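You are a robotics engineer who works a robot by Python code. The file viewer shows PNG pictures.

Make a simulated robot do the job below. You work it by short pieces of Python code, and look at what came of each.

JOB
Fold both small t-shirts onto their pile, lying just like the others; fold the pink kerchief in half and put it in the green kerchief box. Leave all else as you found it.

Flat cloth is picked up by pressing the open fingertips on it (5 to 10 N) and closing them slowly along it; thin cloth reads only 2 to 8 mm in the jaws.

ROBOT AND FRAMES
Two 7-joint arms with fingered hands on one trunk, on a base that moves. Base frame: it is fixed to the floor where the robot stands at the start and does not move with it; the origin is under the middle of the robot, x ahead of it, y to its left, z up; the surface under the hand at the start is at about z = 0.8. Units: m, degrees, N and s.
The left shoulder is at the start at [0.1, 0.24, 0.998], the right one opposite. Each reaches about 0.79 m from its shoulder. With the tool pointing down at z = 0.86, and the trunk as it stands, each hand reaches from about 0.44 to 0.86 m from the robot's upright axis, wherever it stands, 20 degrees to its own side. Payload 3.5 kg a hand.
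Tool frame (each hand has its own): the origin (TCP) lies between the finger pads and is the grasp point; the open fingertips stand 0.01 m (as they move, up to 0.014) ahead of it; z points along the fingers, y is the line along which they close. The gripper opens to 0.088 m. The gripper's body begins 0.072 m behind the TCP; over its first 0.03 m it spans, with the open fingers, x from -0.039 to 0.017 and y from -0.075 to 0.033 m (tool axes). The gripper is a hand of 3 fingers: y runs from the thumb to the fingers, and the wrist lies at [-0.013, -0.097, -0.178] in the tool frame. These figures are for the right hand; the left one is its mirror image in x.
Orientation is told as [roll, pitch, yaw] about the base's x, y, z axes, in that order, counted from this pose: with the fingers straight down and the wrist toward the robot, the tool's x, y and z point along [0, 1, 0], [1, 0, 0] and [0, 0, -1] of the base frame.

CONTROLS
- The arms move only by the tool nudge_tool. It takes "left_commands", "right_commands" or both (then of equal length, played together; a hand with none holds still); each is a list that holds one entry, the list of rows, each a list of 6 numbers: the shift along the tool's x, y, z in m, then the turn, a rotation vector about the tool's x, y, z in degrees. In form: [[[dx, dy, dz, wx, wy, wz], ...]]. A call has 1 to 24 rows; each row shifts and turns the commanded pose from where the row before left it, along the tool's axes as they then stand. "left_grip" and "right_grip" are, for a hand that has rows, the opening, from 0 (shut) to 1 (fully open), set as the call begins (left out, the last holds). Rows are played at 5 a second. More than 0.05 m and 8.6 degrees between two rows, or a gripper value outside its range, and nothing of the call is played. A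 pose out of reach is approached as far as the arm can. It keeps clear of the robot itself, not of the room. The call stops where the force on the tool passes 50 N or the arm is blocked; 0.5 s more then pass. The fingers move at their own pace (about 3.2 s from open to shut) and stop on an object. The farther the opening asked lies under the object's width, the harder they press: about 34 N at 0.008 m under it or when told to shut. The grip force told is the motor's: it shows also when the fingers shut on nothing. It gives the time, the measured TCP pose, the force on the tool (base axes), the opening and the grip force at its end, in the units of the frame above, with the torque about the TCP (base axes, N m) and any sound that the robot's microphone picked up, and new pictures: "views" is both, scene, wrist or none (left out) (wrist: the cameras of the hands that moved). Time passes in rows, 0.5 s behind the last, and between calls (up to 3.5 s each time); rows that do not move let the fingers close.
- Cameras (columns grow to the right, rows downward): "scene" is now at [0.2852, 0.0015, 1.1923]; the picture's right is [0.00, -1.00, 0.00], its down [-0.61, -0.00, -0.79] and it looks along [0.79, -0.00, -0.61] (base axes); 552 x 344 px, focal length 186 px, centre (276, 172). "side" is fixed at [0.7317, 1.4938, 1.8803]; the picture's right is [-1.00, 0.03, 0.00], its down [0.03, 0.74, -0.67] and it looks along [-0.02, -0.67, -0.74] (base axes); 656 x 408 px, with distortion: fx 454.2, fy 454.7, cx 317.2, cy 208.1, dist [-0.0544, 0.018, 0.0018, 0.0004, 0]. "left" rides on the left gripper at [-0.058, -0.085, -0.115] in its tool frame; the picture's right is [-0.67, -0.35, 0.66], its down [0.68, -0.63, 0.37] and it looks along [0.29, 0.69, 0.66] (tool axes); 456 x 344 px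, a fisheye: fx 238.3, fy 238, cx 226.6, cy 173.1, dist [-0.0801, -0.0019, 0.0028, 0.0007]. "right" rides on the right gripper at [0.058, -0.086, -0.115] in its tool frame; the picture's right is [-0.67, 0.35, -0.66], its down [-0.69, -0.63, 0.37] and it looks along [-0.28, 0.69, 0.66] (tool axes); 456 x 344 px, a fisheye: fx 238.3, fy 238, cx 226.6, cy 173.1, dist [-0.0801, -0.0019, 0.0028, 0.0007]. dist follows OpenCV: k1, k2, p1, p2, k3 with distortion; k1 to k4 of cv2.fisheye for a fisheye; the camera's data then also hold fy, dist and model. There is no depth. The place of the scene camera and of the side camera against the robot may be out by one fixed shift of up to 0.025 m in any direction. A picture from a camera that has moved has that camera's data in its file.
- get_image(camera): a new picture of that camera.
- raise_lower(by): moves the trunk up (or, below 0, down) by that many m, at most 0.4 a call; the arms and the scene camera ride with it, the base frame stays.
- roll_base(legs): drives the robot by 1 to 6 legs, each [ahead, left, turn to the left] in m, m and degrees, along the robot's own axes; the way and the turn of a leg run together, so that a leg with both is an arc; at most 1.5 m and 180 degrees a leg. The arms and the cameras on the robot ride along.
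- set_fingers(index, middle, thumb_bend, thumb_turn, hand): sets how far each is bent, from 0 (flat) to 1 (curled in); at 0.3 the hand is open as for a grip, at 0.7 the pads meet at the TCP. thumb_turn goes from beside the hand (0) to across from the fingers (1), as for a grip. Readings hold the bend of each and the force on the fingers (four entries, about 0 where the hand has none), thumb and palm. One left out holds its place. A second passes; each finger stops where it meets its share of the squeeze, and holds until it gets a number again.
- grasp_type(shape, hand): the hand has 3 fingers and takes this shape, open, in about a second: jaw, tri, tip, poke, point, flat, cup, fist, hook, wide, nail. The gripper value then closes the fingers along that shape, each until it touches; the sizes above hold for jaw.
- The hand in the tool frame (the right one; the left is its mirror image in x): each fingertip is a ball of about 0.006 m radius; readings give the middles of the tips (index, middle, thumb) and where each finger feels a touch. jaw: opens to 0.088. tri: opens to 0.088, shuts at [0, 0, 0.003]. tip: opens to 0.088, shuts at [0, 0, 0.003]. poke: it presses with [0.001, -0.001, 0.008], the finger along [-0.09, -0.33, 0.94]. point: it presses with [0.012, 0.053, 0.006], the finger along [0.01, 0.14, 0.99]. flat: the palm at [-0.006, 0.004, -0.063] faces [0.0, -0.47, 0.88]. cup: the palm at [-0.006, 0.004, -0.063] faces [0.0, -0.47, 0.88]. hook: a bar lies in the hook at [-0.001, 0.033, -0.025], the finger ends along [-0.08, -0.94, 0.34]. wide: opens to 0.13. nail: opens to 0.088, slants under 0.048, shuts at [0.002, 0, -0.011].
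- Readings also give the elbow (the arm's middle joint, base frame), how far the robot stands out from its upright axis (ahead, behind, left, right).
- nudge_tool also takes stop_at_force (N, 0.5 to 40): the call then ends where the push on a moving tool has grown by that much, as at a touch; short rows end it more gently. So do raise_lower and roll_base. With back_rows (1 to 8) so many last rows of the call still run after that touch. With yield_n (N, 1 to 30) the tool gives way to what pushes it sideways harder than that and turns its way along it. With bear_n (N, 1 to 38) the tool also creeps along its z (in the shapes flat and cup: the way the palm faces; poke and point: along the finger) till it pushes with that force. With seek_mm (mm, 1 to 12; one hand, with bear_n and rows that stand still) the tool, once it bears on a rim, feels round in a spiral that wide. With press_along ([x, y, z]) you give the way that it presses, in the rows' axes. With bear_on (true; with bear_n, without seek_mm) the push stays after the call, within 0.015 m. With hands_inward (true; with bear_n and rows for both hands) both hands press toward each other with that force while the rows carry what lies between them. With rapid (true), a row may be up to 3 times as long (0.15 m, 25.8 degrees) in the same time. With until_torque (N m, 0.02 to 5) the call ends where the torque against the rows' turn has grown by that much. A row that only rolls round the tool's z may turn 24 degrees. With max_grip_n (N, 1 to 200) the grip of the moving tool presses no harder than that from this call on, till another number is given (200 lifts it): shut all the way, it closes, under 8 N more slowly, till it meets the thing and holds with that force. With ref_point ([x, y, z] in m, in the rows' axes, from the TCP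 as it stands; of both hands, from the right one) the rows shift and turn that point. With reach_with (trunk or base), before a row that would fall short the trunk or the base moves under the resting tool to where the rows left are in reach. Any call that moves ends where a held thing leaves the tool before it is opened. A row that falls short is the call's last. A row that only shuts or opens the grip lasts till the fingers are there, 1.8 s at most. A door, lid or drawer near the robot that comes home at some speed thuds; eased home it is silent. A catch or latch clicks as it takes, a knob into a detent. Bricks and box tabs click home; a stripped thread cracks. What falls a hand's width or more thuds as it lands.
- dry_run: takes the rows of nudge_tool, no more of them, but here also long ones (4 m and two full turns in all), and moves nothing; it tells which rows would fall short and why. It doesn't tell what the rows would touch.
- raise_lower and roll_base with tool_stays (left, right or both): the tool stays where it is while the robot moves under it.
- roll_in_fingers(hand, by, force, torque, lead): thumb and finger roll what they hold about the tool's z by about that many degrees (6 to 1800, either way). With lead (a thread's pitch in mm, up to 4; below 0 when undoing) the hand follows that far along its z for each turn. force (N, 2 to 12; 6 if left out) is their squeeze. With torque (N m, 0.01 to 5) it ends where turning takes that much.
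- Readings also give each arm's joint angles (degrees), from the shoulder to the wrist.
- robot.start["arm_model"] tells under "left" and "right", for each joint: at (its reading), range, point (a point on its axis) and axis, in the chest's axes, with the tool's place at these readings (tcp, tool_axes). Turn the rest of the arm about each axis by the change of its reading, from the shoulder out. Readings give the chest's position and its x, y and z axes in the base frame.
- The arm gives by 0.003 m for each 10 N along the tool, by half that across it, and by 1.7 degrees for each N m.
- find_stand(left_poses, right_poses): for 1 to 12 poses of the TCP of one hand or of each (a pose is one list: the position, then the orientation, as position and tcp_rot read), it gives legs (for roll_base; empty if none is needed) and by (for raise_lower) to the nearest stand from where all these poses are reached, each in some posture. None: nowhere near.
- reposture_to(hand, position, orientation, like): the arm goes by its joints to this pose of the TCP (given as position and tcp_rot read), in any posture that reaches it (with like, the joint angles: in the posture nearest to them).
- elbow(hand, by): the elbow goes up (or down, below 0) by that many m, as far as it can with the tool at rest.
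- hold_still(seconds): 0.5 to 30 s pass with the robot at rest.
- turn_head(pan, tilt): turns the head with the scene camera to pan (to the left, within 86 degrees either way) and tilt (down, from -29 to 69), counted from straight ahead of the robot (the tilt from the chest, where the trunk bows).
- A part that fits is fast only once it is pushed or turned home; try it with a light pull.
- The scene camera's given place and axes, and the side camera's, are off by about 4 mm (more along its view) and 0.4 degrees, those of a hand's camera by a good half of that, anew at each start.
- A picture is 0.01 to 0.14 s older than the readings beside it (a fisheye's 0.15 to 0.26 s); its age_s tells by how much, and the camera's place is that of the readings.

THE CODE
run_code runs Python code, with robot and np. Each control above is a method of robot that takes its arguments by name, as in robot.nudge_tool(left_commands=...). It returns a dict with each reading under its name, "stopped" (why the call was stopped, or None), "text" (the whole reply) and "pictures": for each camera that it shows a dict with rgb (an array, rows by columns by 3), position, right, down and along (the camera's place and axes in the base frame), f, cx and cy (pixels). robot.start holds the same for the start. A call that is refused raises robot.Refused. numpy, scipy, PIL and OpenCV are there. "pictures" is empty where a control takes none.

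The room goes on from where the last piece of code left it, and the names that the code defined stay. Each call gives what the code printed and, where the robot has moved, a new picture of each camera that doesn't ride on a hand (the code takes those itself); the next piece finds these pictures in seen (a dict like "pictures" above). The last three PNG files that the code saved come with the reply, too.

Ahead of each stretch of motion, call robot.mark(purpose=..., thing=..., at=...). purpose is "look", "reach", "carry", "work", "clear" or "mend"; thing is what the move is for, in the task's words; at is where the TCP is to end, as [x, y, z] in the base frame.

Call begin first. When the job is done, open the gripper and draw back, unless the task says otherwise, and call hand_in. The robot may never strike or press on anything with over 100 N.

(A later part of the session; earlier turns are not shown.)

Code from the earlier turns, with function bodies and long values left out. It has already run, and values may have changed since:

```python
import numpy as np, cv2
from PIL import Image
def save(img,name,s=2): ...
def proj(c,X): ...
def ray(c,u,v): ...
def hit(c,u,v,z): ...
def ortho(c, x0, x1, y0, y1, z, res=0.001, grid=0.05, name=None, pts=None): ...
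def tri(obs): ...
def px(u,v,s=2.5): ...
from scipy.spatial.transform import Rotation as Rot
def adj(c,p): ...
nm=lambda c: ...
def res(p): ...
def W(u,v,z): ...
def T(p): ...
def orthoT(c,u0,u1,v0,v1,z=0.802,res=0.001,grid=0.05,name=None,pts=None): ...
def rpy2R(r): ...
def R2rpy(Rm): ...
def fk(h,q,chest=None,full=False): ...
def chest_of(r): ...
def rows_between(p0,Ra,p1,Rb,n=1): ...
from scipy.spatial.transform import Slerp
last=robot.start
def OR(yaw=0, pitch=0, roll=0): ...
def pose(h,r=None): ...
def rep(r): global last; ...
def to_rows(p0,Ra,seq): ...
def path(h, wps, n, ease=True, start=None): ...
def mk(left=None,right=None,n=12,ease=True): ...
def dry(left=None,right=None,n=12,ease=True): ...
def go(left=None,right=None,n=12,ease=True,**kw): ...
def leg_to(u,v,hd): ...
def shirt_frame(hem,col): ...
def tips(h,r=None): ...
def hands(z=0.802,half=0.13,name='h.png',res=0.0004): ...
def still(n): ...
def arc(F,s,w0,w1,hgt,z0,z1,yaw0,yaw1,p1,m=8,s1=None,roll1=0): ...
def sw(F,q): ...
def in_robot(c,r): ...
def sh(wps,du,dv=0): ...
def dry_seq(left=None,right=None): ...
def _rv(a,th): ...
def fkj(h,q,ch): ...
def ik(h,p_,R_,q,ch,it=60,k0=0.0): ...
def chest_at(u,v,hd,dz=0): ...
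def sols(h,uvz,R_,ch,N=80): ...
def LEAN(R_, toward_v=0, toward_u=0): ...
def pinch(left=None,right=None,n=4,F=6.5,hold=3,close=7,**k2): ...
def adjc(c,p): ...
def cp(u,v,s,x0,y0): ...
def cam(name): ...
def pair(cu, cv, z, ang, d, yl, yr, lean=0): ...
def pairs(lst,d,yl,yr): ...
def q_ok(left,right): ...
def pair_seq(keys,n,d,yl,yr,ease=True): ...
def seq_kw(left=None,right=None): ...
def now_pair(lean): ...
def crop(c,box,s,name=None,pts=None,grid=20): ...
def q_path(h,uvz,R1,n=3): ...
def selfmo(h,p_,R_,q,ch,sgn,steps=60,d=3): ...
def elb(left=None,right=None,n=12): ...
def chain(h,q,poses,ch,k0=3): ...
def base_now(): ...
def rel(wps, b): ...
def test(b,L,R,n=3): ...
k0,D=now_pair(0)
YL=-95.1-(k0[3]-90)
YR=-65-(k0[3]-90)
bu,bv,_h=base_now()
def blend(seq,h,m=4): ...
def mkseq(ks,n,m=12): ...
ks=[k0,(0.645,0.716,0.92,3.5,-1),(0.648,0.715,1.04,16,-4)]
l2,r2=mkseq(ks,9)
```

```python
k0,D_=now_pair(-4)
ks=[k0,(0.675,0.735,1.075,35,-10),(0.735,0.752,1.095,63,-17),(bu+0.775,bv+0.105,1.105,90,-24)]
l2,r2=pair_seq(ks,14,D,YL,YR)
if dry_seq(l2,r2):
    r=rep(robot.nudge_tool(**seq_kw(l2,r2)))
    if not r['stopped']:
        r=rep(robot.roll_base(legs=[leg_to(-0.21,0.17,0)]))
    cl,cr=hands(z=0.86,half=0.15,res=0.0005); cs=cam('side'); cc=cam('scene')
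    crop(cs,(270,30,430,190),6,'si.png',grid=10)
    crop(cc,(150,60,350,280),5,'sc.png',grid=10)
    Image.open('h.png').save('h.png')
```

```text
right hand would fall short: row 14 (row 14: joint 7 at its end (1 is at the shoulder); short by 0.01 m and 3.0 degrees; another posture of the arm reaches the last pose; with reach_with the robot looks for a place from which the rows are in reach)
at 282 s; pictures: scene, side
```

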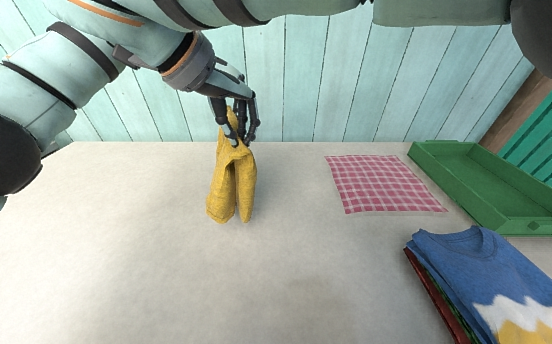

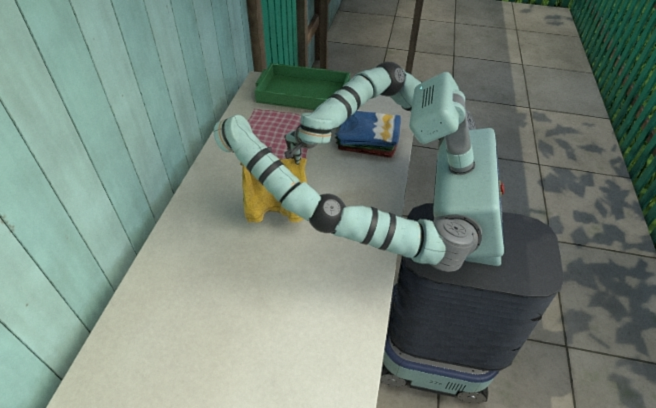

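```python
def pair_seq2(ks,n,d,y0,y1):
    a=pair_seq(ks,n,d,*y0); b=pair_seq(ks,n,d,*y1); out=[]
    for sa,sb in zip(a,b):
        out.append([(pa,Slerp([0,1],Rot.from_matrix([Ra_,Rb_]))((i+1)/n).as_matrix()) for i,((pa,Ra_),(pb,Rb_)) in enumerate(zip(sa,sb))])
    return out
Y1=(-8,15)
l2,r2=pair_seq2(ks,14,D,(YL,YR),Y1)
ks3=[(0.598,0.275,1.06,90,-28),(0.55,0.274,1.03,90,-29),(0.45,0.274,0.98,90,-30),(0.372,0.274,0.905,90,-34),(0.343,0.274,0.888,90,-34)]
l3,r3=pairs(ks3,D,*Y1); l3=sh(l3,bu+0.21,bv-0.17); r3=sh(r3,bu+0.21,bv-0.17)
if dry_seq(l2+l3,r2+r3):
    r=rep(robot.nudge_tool(**seq_kw(l2,r2)))
    YL,YR=Y1
    if not r['stopped']:
        r=rep(robot.roll_base(legs=[leg_to(-0.21,0.17,0)]))
    cl,cr=hands(z=0.86,half=0.15,res=0.0005); cs=cam('side'); cc=cam('scene')
    crop(cs,(270,30,430,190),6,'si.png',grid=10)
    crop(cc,(150,60,350,280),5,'sc.png',grid=10)
    Image.open('h.png').save('h.png')
```

```text
every row is in reach
left max step 0.014 6.7
right max step 0.022 6.2
t 285.5 stopped: None
  left uvz [0.795  0.8239 1.1046] rpy [  3.8 -23.6  -9. ] F [-0.6, -0.7, 1.0] w 0.0 gf 17.9 ff [0.1, 0.1, 0.0, 0.0, 0.0, 0.1] q [123.8, 55.7, -71.7, 66.1, 87.6, -70.6, 54.9] elb [0.41 1.   1.13]
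  right uvz [0.7952 0.6983 1.1046] rpy [ -6.5 -23.3  16.2] F [-0.3, 1.8, -0.8] w 0.0 gf 18.1 ff [0.0, 0.0, 0.0, 0.1, 0.1, 0.1] q [136.3, 23.8, -87.3, 37.4, -118.2, 63.8, -162.3] elb [0.42 0.49 1.15]
  base uv [0.0202 0.6575] head -0.1 chest [0.098 0.659 1.005] [-0.096, 0.358]
  > left joints allow a turn about the tool's z of: [50.0, -50.0]
  > right joints allow a turn about the tool's z of: [20.0, 0.0]
  > stops so far: 2
t 289.4 stopped: None
  left uvz [0.5666 0.3296 1.1047] rpy [  3.8 -23.6  -8.8] F [0.0, -2.6, 1.3] w 0.0 gf 18.6 ff [0.0, 0.0, 0.0, 0.0, 0.0, 0.1] q [123.8, 55.7, -71.7, 66.1, 87.5, -70.6, 54.9] elb [0.18 0.51 1.13]
  right uvz [0.5665 0.2045 1.1048] rpy [ -6.4 -23.3  16.3] F [0.2, 1.2, -0.2] w 0.0 gf 18.1 ff [0.0, 0.0, 0.0, 0.0, 0.0, 0.0] q [136.4, 23.8, -87.4, 37.7, -118.3, 63.9, -162.0] elb [ 0.19 -0.01  1.15]
  base uv [-0.2055  0.1633] head -0.2 chest [-0.13   0.163  1.005] [-0.097, 0.357]
  > stops so far: 2
at 290 s; pictures: scene, side, si.png, sc.png, h.png
```

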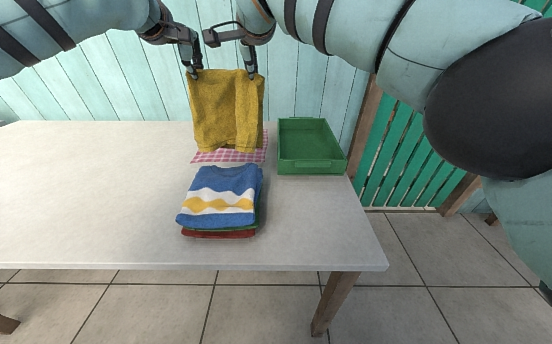

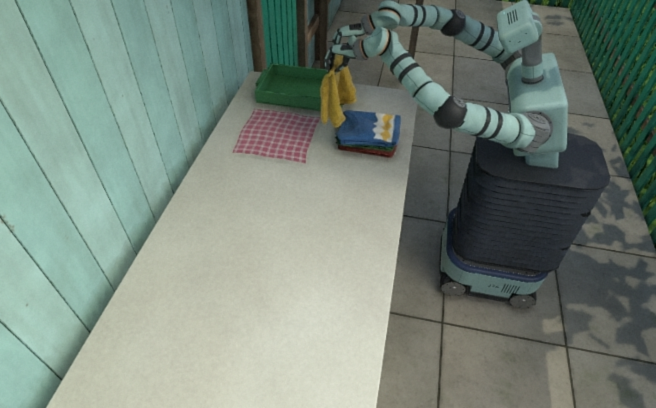

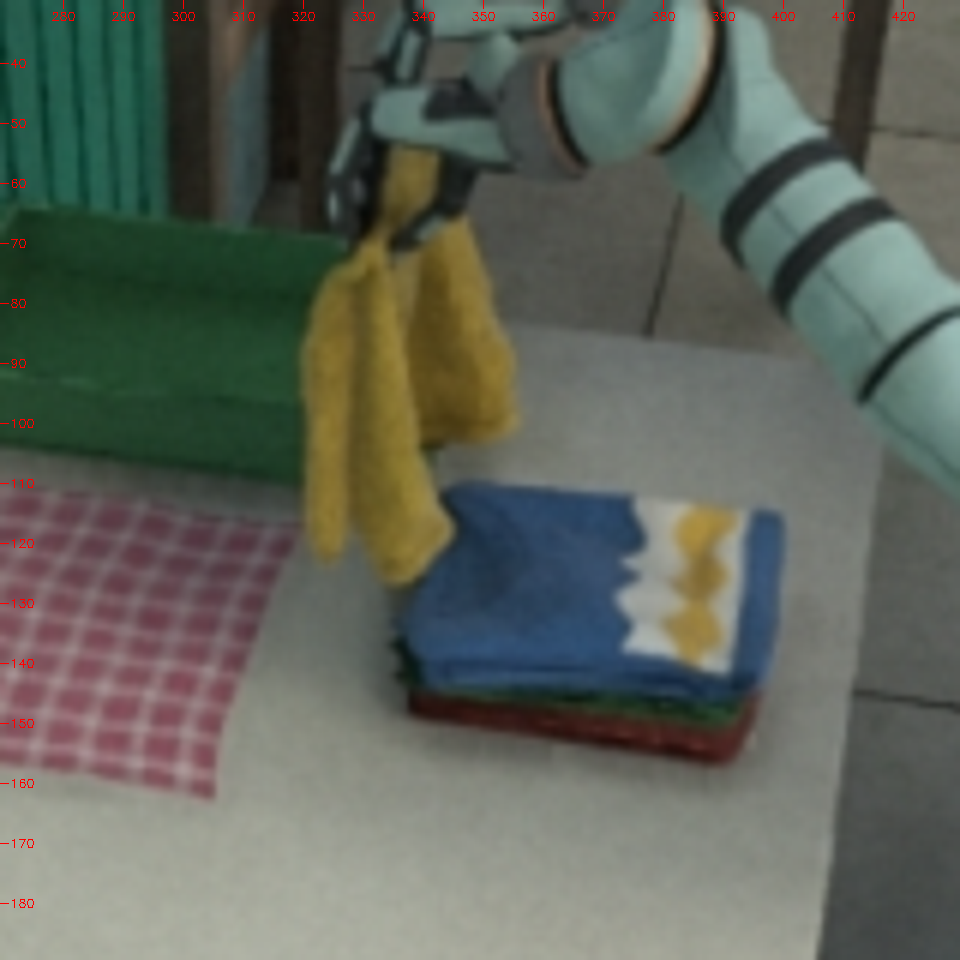

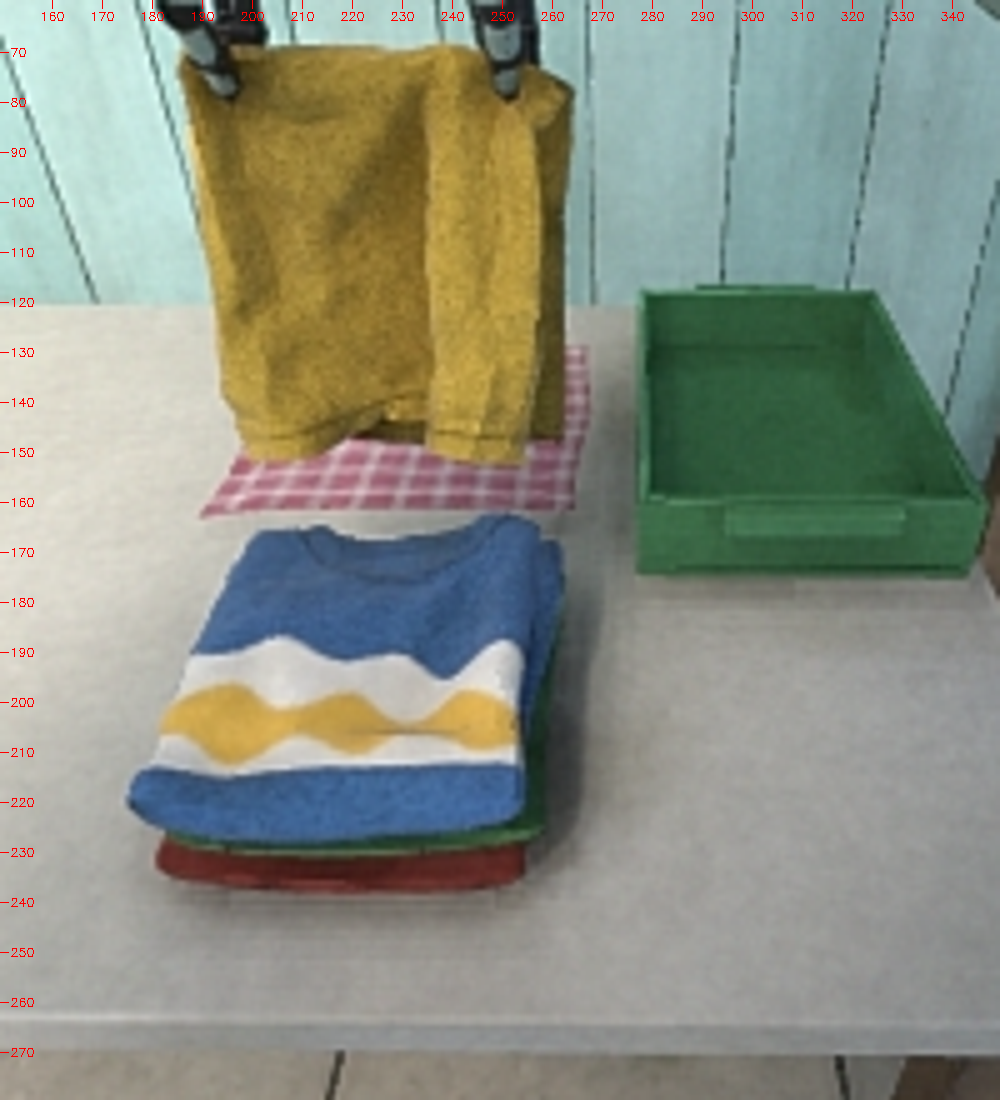

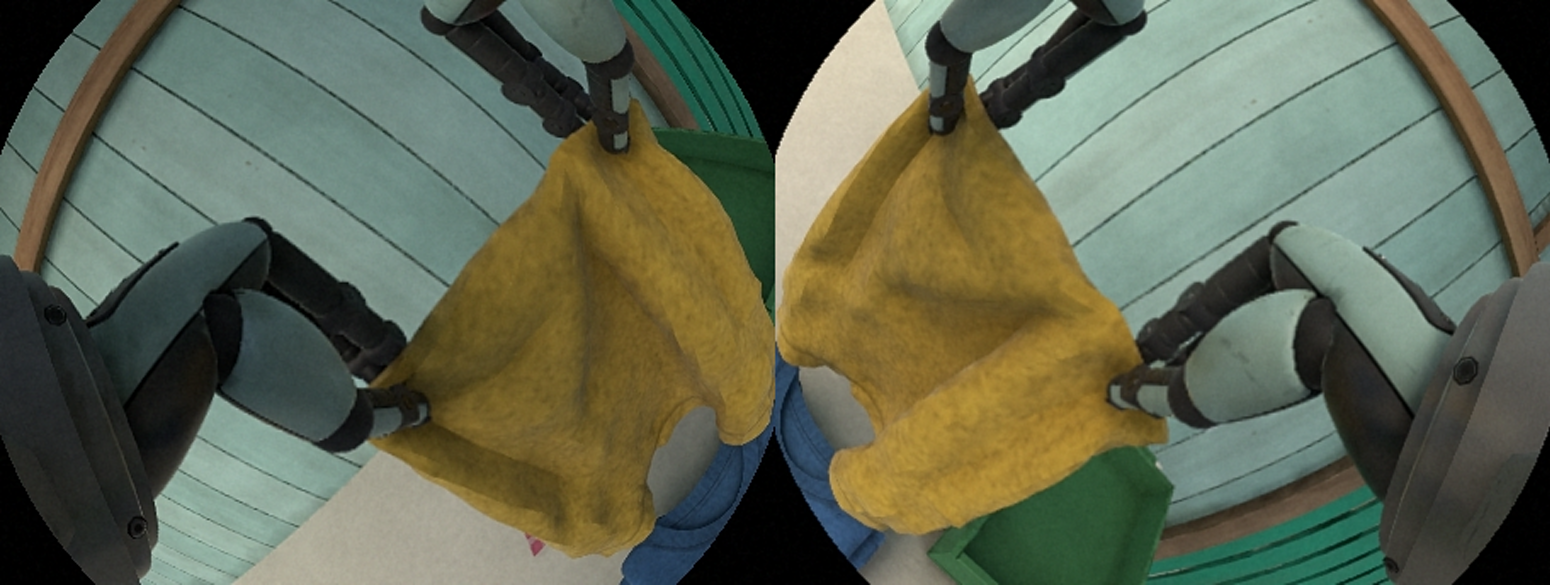

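```python
Lm={'hem tube L':[(cc,205,152),(cs,336,126.5)],'hem tube R':[(cc,245,152.5),(cs,351,103)],
'blue near-left':[(cc,176,219),(cs,396,143)],'blue near-right':[(cc,254,218),(cs,399.5,116)],'blue far-left':[(cc,200,166),(cs,340,137)],'blue far-right':[(cc,252,162.5),(cs,347,110)]}
for k,o in Lm.items():
    X,e=tri(o); print(k,T(X).round(3),[x.tolist() for x in e])
o_=T(cc['position'])
for p in [(186,72),(264,78),(194,138),(262,147),(255,150),(225,148)]:
    d=T(ray(cc,*p)); print(p,[(o_+d*(u_-o_[0])/d[0]).round(3).tolist() for u_ in(0.54,0.575)])
_=orthoT(cc,0.28,0.60,0.12,0.44,0.86,0.0004,grid=0.025,name='sc.png')
```

```text
hem tube L [0.539 0.355 0.9  ] [[-0.3, 0.6], [-0.3, -0.5]]
hem tube R [0.507 0.232 0.92 ] [[-0.1, 0.3], [-0.1, -0.2]]
blue near-left [0.324 0.358 0.868] [[-0.7, 1.2], [-0.6, -0.5]]
blue near-right [0.328 0.194 0.867] [[-0.6, 1.4], [-0.6, -0.7]]
blue far-left [0.519 0.371 0.866] [[0.0, -0.1], [0.0, 0.1]]
blue far-right [0.522 0.218 0.876] [[-0.1, 0.2], [-0.1, -0.2]]
(186, 72) [[0.54, 0.347, 1.11], [0.575, 0.362, 1.103]]
(264, 78) [[0.54, 0.174, 1.098], [0.575, 0.177, 1.09]]
(194, 138) [[0.54, 0.374, 0.947], [0.575, 0.391, 0.928]]
(262, 147) [[0.54, 0.187, 0.919], [0.575, 0.191, 0.898]]
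(255, 150) [[0.54, 0.208, 0.909], [0.575, 0.213, 0.887]]
(225, 148) [[0.54, 0.294, 0.915], [0.575, 0.305, 0.894]]
at 290 s; pictures: sc.png
```

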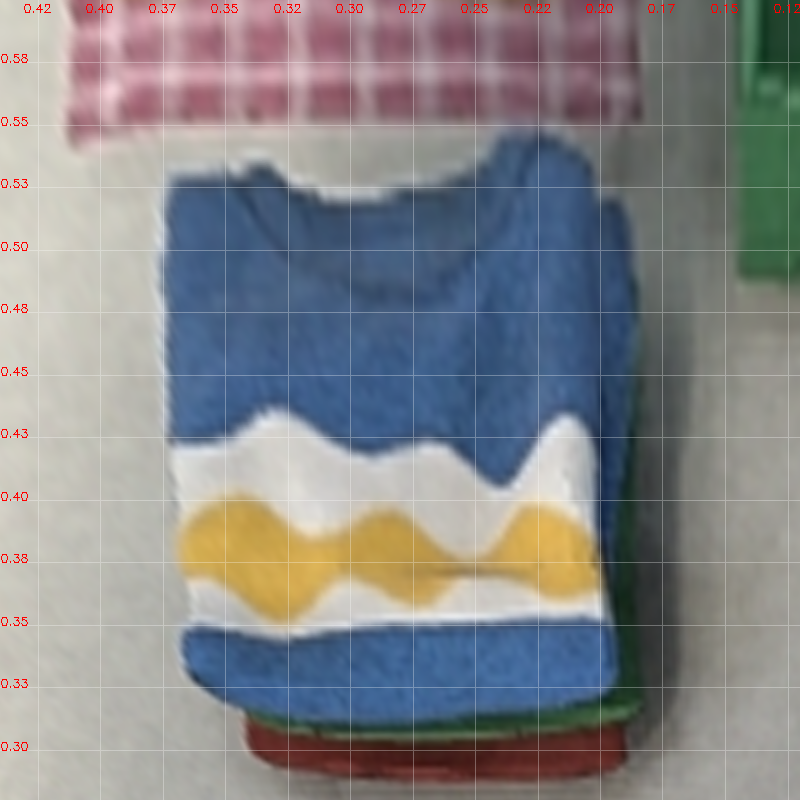

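```python
k0,D_=now_pair(-24)
ks=[k0,(0.604,0.268,1.078,90,-28),(0.603,0.268,1.042,90,-29),(0.555,0.269,1.031,90,-29),(0.50,0.271,1.01,90,-29),(0.45,0.273,0.98,90,-30),(0.405,0.275,0.942,90,-32),(0.374,0.276,0.907,90,-34)]
l2,r2=pair_seq(ks,17,D,YL,YR)
for h,s_ in(('left',l2),('right',r2)):
    q=np.array(last[h+'_joint angles']); zs=[]
    for p,R_ in s_: q,e,Pp=ik(h,W(*p),R_,q,chest_of(last)); zs.append(T(Pp[3]))
    print(h,np.round(zs[-1],2),min(z[2] for z in zs))
if dry_seq(l2,r2):
    r=rep(robot.nudge_tool(**seq_kw(l2,r2)))
    cl,cr=hands(z=0.88,half=0.2,res=0.0006); cs=cam('side'); cc=cam('scene')
    crop(cs,(300,50,460,190),6,'si.png',grid=10)
    crop(cc,(130,110,330,280),5,'sc.png',grid=10)
    Image.open('h.png').save('h.png')
```

```text
left [0.11 0.63 1.05] 1.0531314196083068
right [ 0.15 -0.    1.22] 1.1123384848613933
every row is in reach
left max step 0.03 1.5
right max step 0.03 1.4
t 294.6 stopped: None
  left uvz [0.3742 0.3393 0.9063] rpy [  5.1 -33.4  -9.6] F [-0.2, -1.0, 1.9] w 0.0 gf 17.8 ff [0.0, 0.1, 0.0, 0.1, 0.1, 0.0] q [97.6, 81.0, -76.6, 137.5, 44.0, -84.3, 114.1] elb [0.11 0.64 1.05]
  right uvz [0.3743 0.2153 0.9067] rpy [-10.1 -32.4  18.2] F [1.4, 0.7, -1.2] w 0.0 gf 17.7 ff [0.0, 0.0, 0.0, 0.1, 0.0, 0.0] q [149.7, 28.9, -121.1, 114.7, -163.2, 79.3, -77.3] elb [ 0.16 -0.03  1.21]
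  base uv [-0.2055  0.1633] head -0.2 chest [-0.131  0.164  1.006] [-0.097, 0.357]
  > left joints allow a turn about the tool's z of: [50.0, -40.0]
  > right joints allow a turn about the tool's z of: [60.0, -10.0]
  > stops so far: 2
at 298 s; pictures: scene, side, si.png, sc.png, h.png
```

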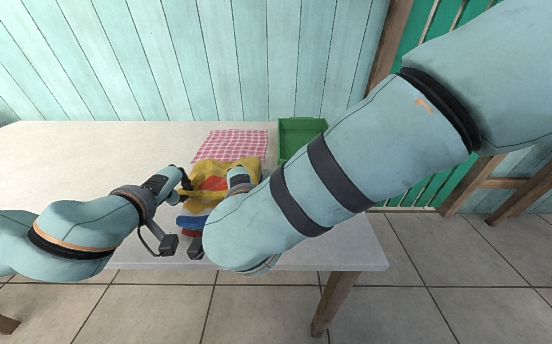

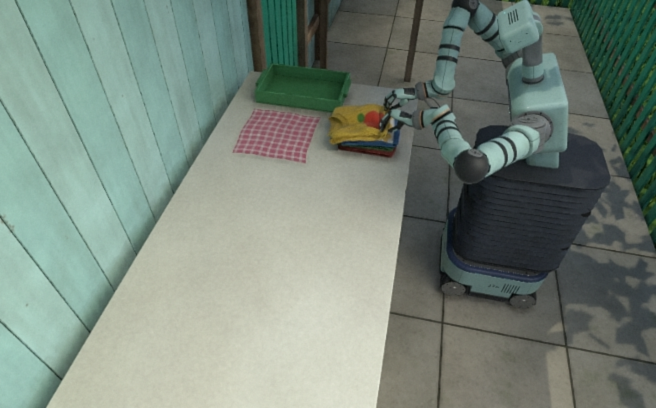

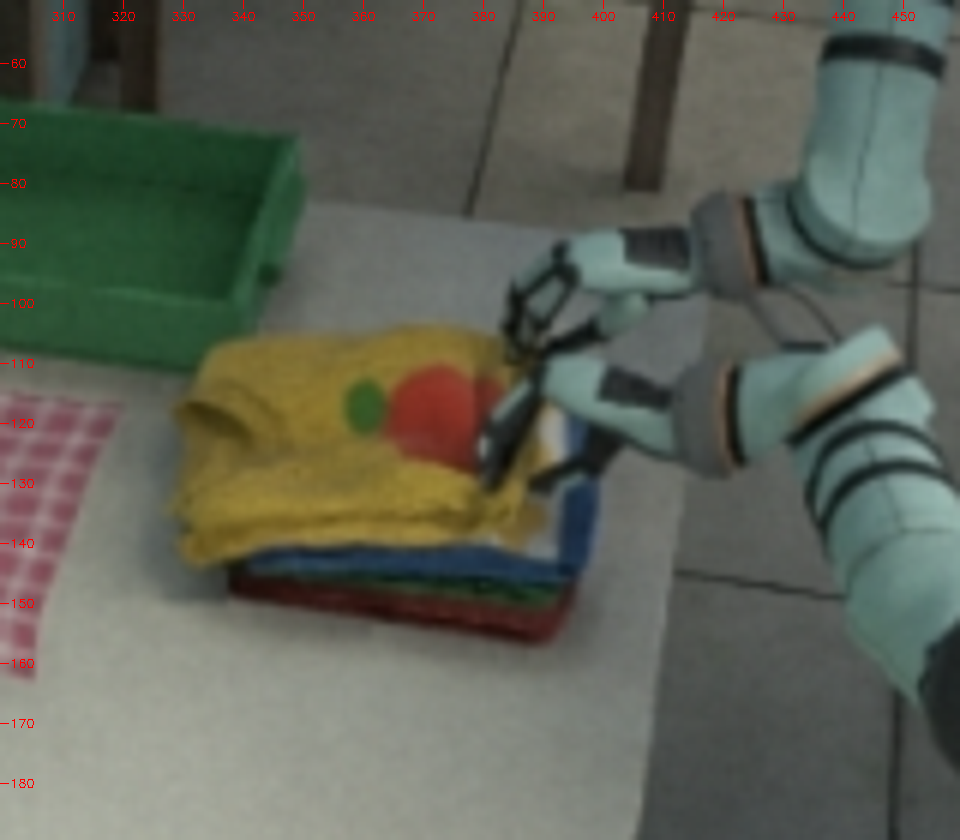

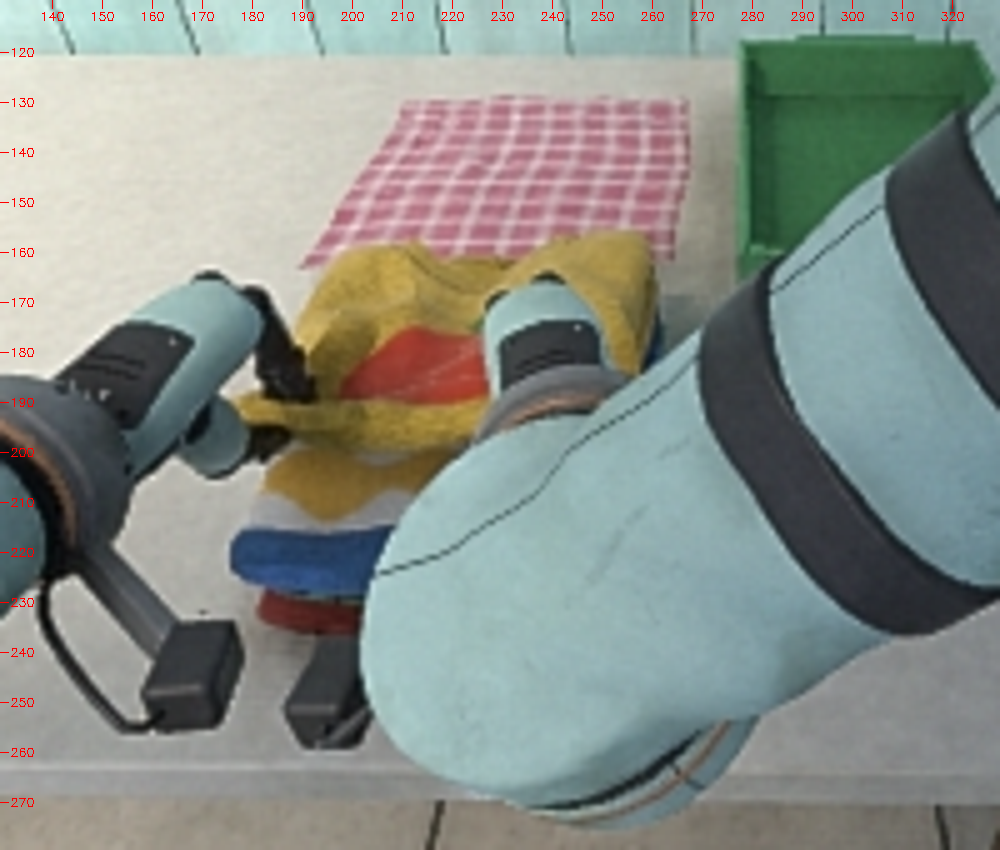

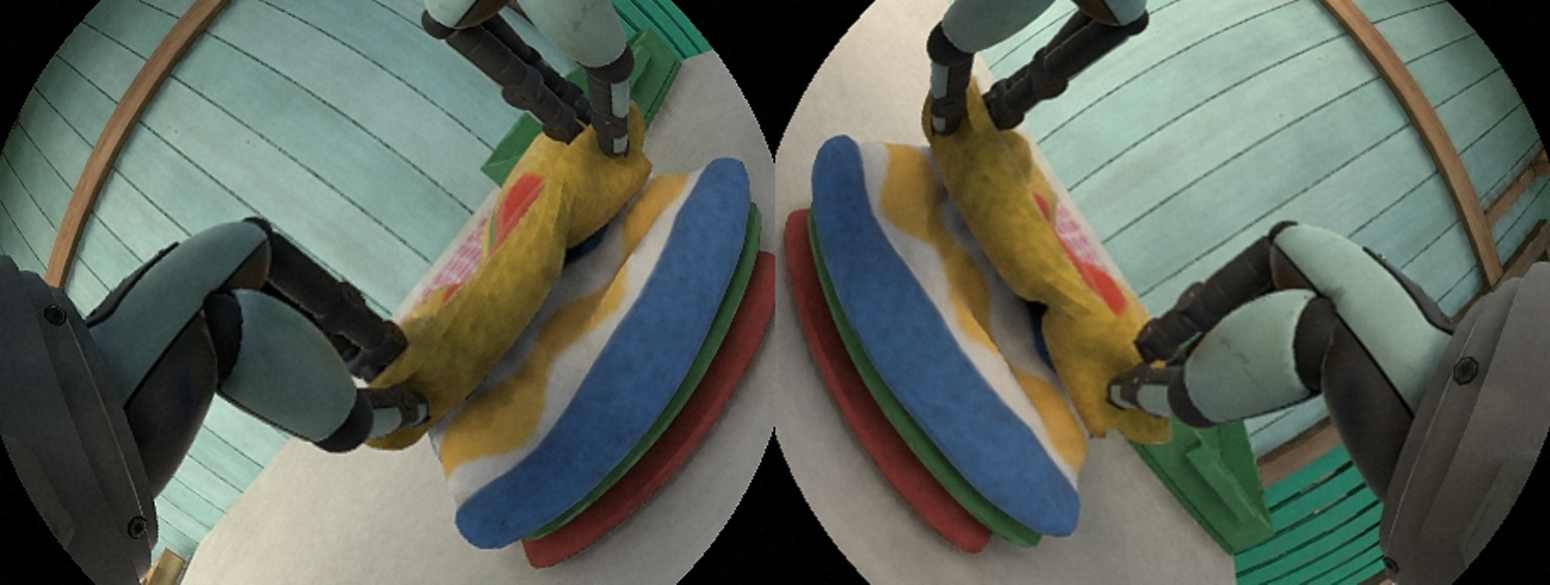

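```python
Lm={'far-left':[(cc,199,161),(cs,331,134)],'far-right':[(cc,258,156.5),(cs,335,107)],'leaf':[(cc,226,174),(cs,360.5,117)],'near-left':[(cc,176,191),(cs,388,138)]}
for k,o in Lm.items():
    X,e=tri(o); print(k,T(X).round(3),[x.tolist() for x in e])
a=orthoT(cc,0.28,0.62,0.12,0.44,0.895,0.0005,grid=0.025); b=orthoT(cs,0.28,0.62,0.12,0.44,0.895,0.0005,grid=0.025)
Image.fromarray(np.hstack([a,b])).save('sc.png')
```

```text
far-left [0.546 0.379 0.873] [[1.1, -2.2], [1.1, 1.8]]
far-right [0.57  0.204 0.869] [[0.3, -0.7], [0.2, 0.6]]
leaf [0.46  0.276 0.89 ] [[0.8, -1.8], [0.7, 1.2]]
near-left [0.361 0.369 0.902] [[-3.1, 5.2], [-2.4, -2.7]]
at 298 s; pictures: sc.png
```

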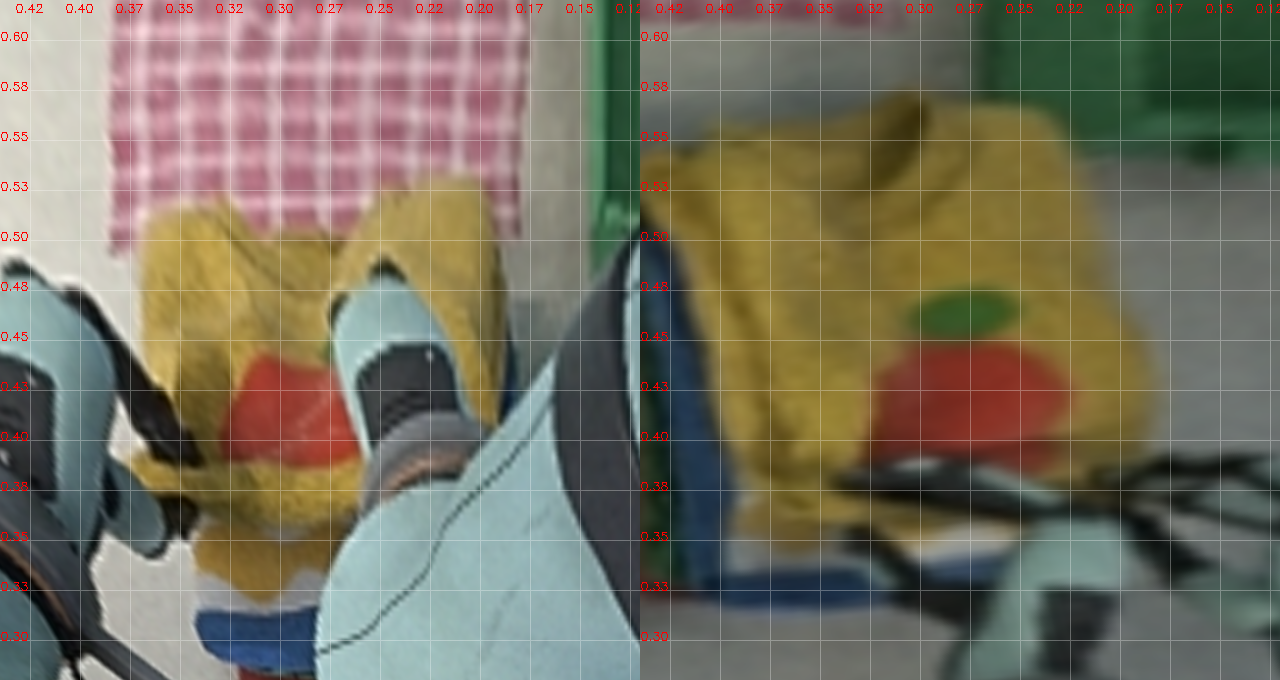

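```python
k0,D_=now_pair(-34)
for ln in(-34,-30,-26):
    ks=[k0,(0.355,0.276,0.899,90,(ln-34)/2),(0.341,0.275,0.887,90,ln)]
    l2,r2=pair_seq(ks,4,D,YL,YR)
    if dry_seq(l2,r2):
        r=rep(robot.nudge_tool(**seq_kw(l2,r2))); break
cl,cr=hands(z=0.88,half=0.2,res=0.0006); cs=cam('side'); cc=cam('scene')
crop(cs,(300,50,460,190),6,'si.png',grid=10)
crop(cc,(130,110,330,280),5,'sc.png',grid=10)
Image.open('h.png').save('h.png')
```

```text
every row is in reach
left max step 0.012 0.3
right max step 0.012 0.4
t 303.6 stopped: None
  left uvz [0.3409 0.3377 0.8867] rpy [  5.2 -33.9  -9.6] F [-2.5, -0.1, 3.3] w 0.0 gf 17.9 ff [0.0, 0.0, 0.0, 0.1, 0.1, 0.0] q [94.0, 81.2, -77.7, 144.3, 41.1, -91.4, 120.3] elb [0.11 0.64 1.04]
  right uvz [0.341  0.2124 0.8864] rpy [ -9.7 -33.   17.5] F [1.1, 2.1, -0.2] w 0.0 gf 18.3 ff [0.0, 0.1, 0.1, 0.1, 0.0, 0.0] q [155.0, 22.3, -126.1, 120.4, -163.7, 82.1, -65.9] elb [0.14 0.01 1.22]
  base uv [-0.2055  0.1633] head -0.2 chest [-0.132  0.164  1.005] [-0.097, 0.357]
  > left joints allow a turn about the tool's z of: [50.0, -30.0]
  > right joints allow a turn about the tool's z of: [40.0, 0.0]
  > stops so far: 2
at 307 s; pictures: scene, side, si.png, sc.png, h.png
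```

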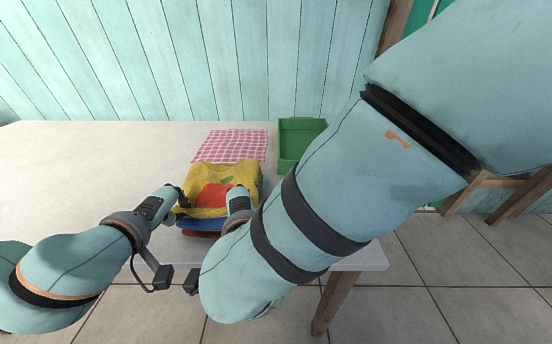

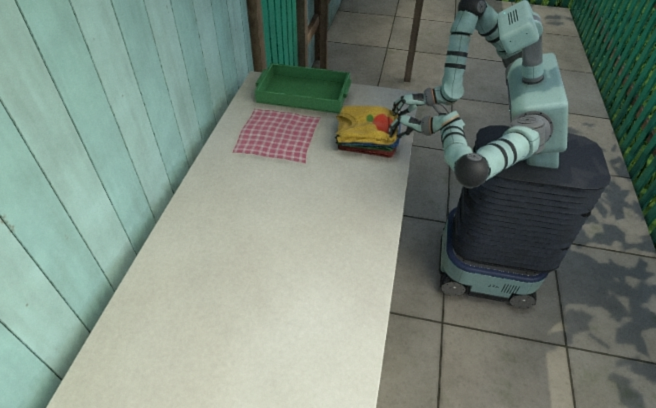

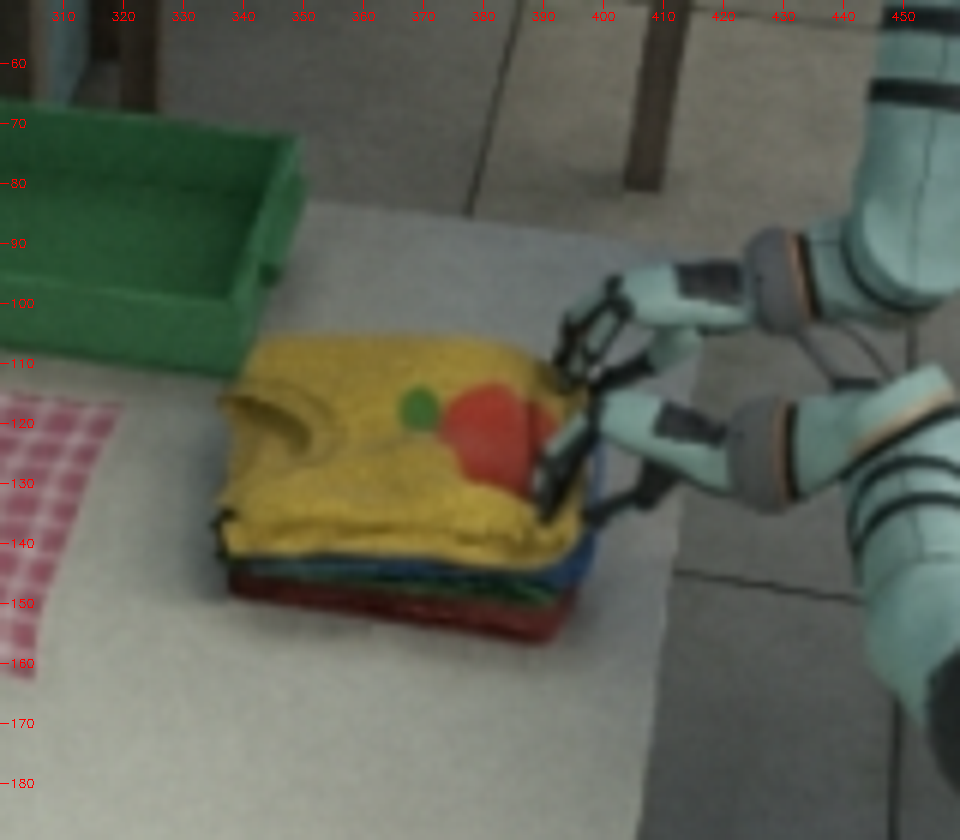

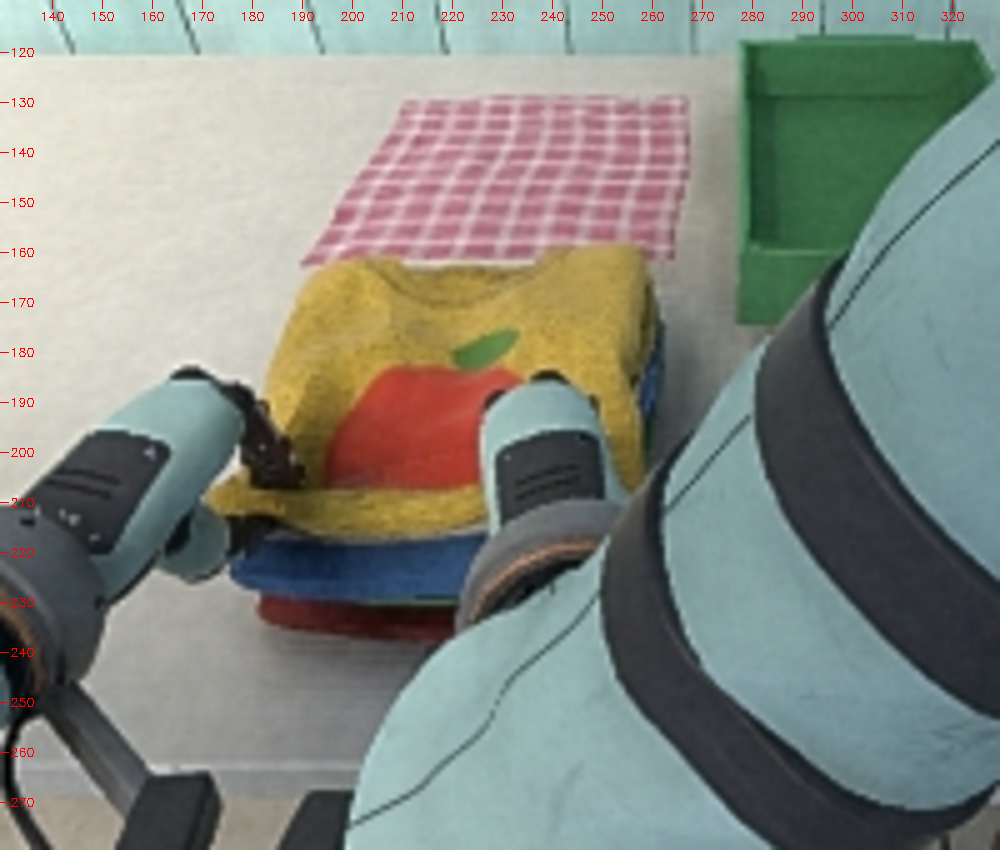

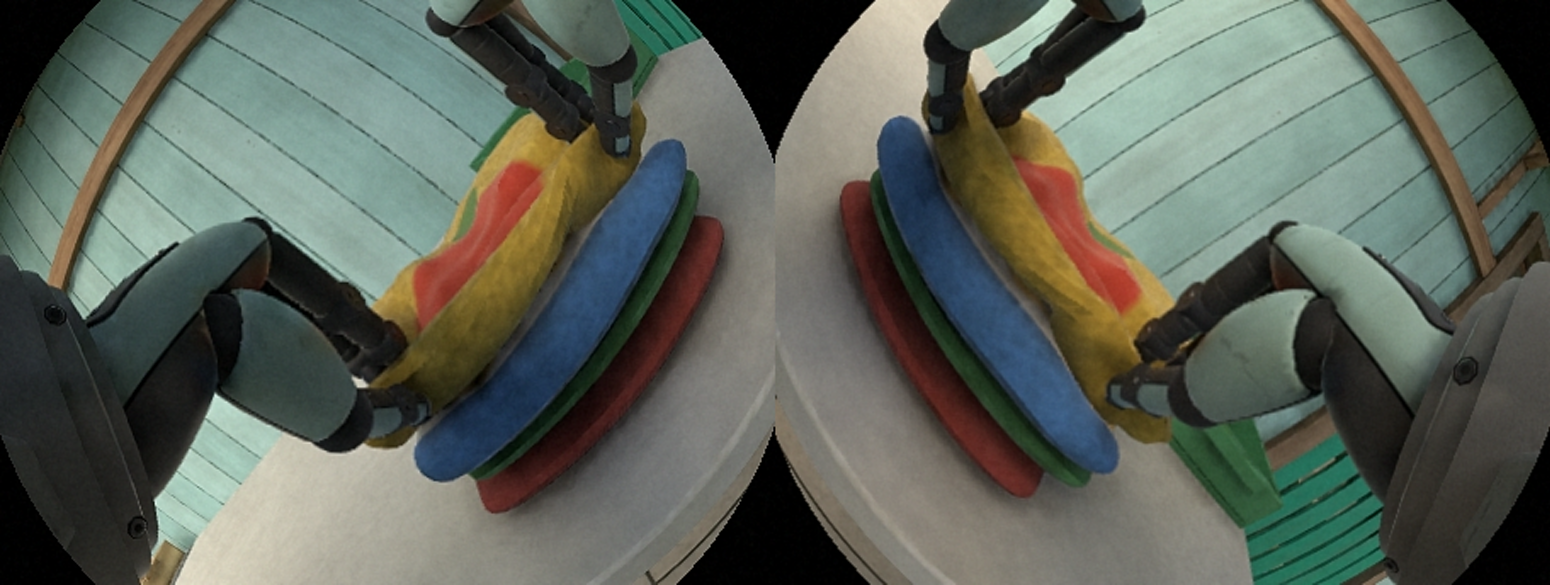

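```python
k0,D_=now_pair(-34)
seq=[(0.341,0.275,0.888,90,-34),(0.341,0.275,0.889,90,-33),(0.340,0.275,0.891,90,-32),(0.337,0.275,0.893,90,-30),(0.331,0.275,0.897,90,-27),(0.322,0.275,0.905,90,-23),(0.315,0.275,0.918,90,-19),(0.312,0.275,0.936,90,-16),(0.314,0.275,0.955,90,-13),(0.32,0.275,0.968,90,-11)]
l2,r2=pairs(seq,D,YL,YR)
if dry_seq(l2,r2):
    robot.mark(purpose='clear',thing='yellow t-shirt',at=[float(x) for x in W(*l2[-1][0])])
    r=rep(robot.nudge_tool(**seq_kw(l2,r2),left_grip=0.38,right_grip=0.38))
cl,cr=hands(z=0.89,half=0.2,res=0.0006); cs=cam('side'); cc=cam('scene')
crop(cs,(300,50,460,190),6,'si.png',grid=10)
crop(cc,(130,110,330,280),5,'sc.png',grid=10)
Image.open('h.png').save('h.png')
```

```text
every row is in reach
left max step 0.019 4.0
right max step 0.019 4.0
t 314.4 stopped: None
  left uvz [0.3204 0.3367 0.9678] rpy [  1.8 -11.1  -8.2] F [-2.5, -1.9, 1.3] w 0.0347 gf 0.2 ff [0.0, 0.0, 0.0, 0.0, 0.0, 0.1] q [115.4, 84.8, -70.1, 133.2, 95.2, -89.9, 99.0] elb [0.09 0.63 1.11]
  right uvz [0.32   0.212  0.9677] rpy [ -2.9 -10.7  15.3] F [-0.6, -0.1, 2.0] w 0.0327 gf 0.0 ff [0.1, 0.0, 0.0, 0.0, 0.0, 0.0] q [155.3, 41.3, -108.4, 112.2, -121.0, 67.7, -103.5] elb [ 0.13 -0.08  1.24]
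  base uv [-0.2055  0.1633] head -0.2 chest [-0.131  0.164  1.004] [-0.097, 0.357]
  > left joints allow a turn about the tool's z of: [110.0, -70.0]
  > right joints allow a turn about the tool's z of: [60.0, -50.0]
  > stops so far: 2
at 314 s; pictures: scene, side, si.png, sc.png, h.png
```

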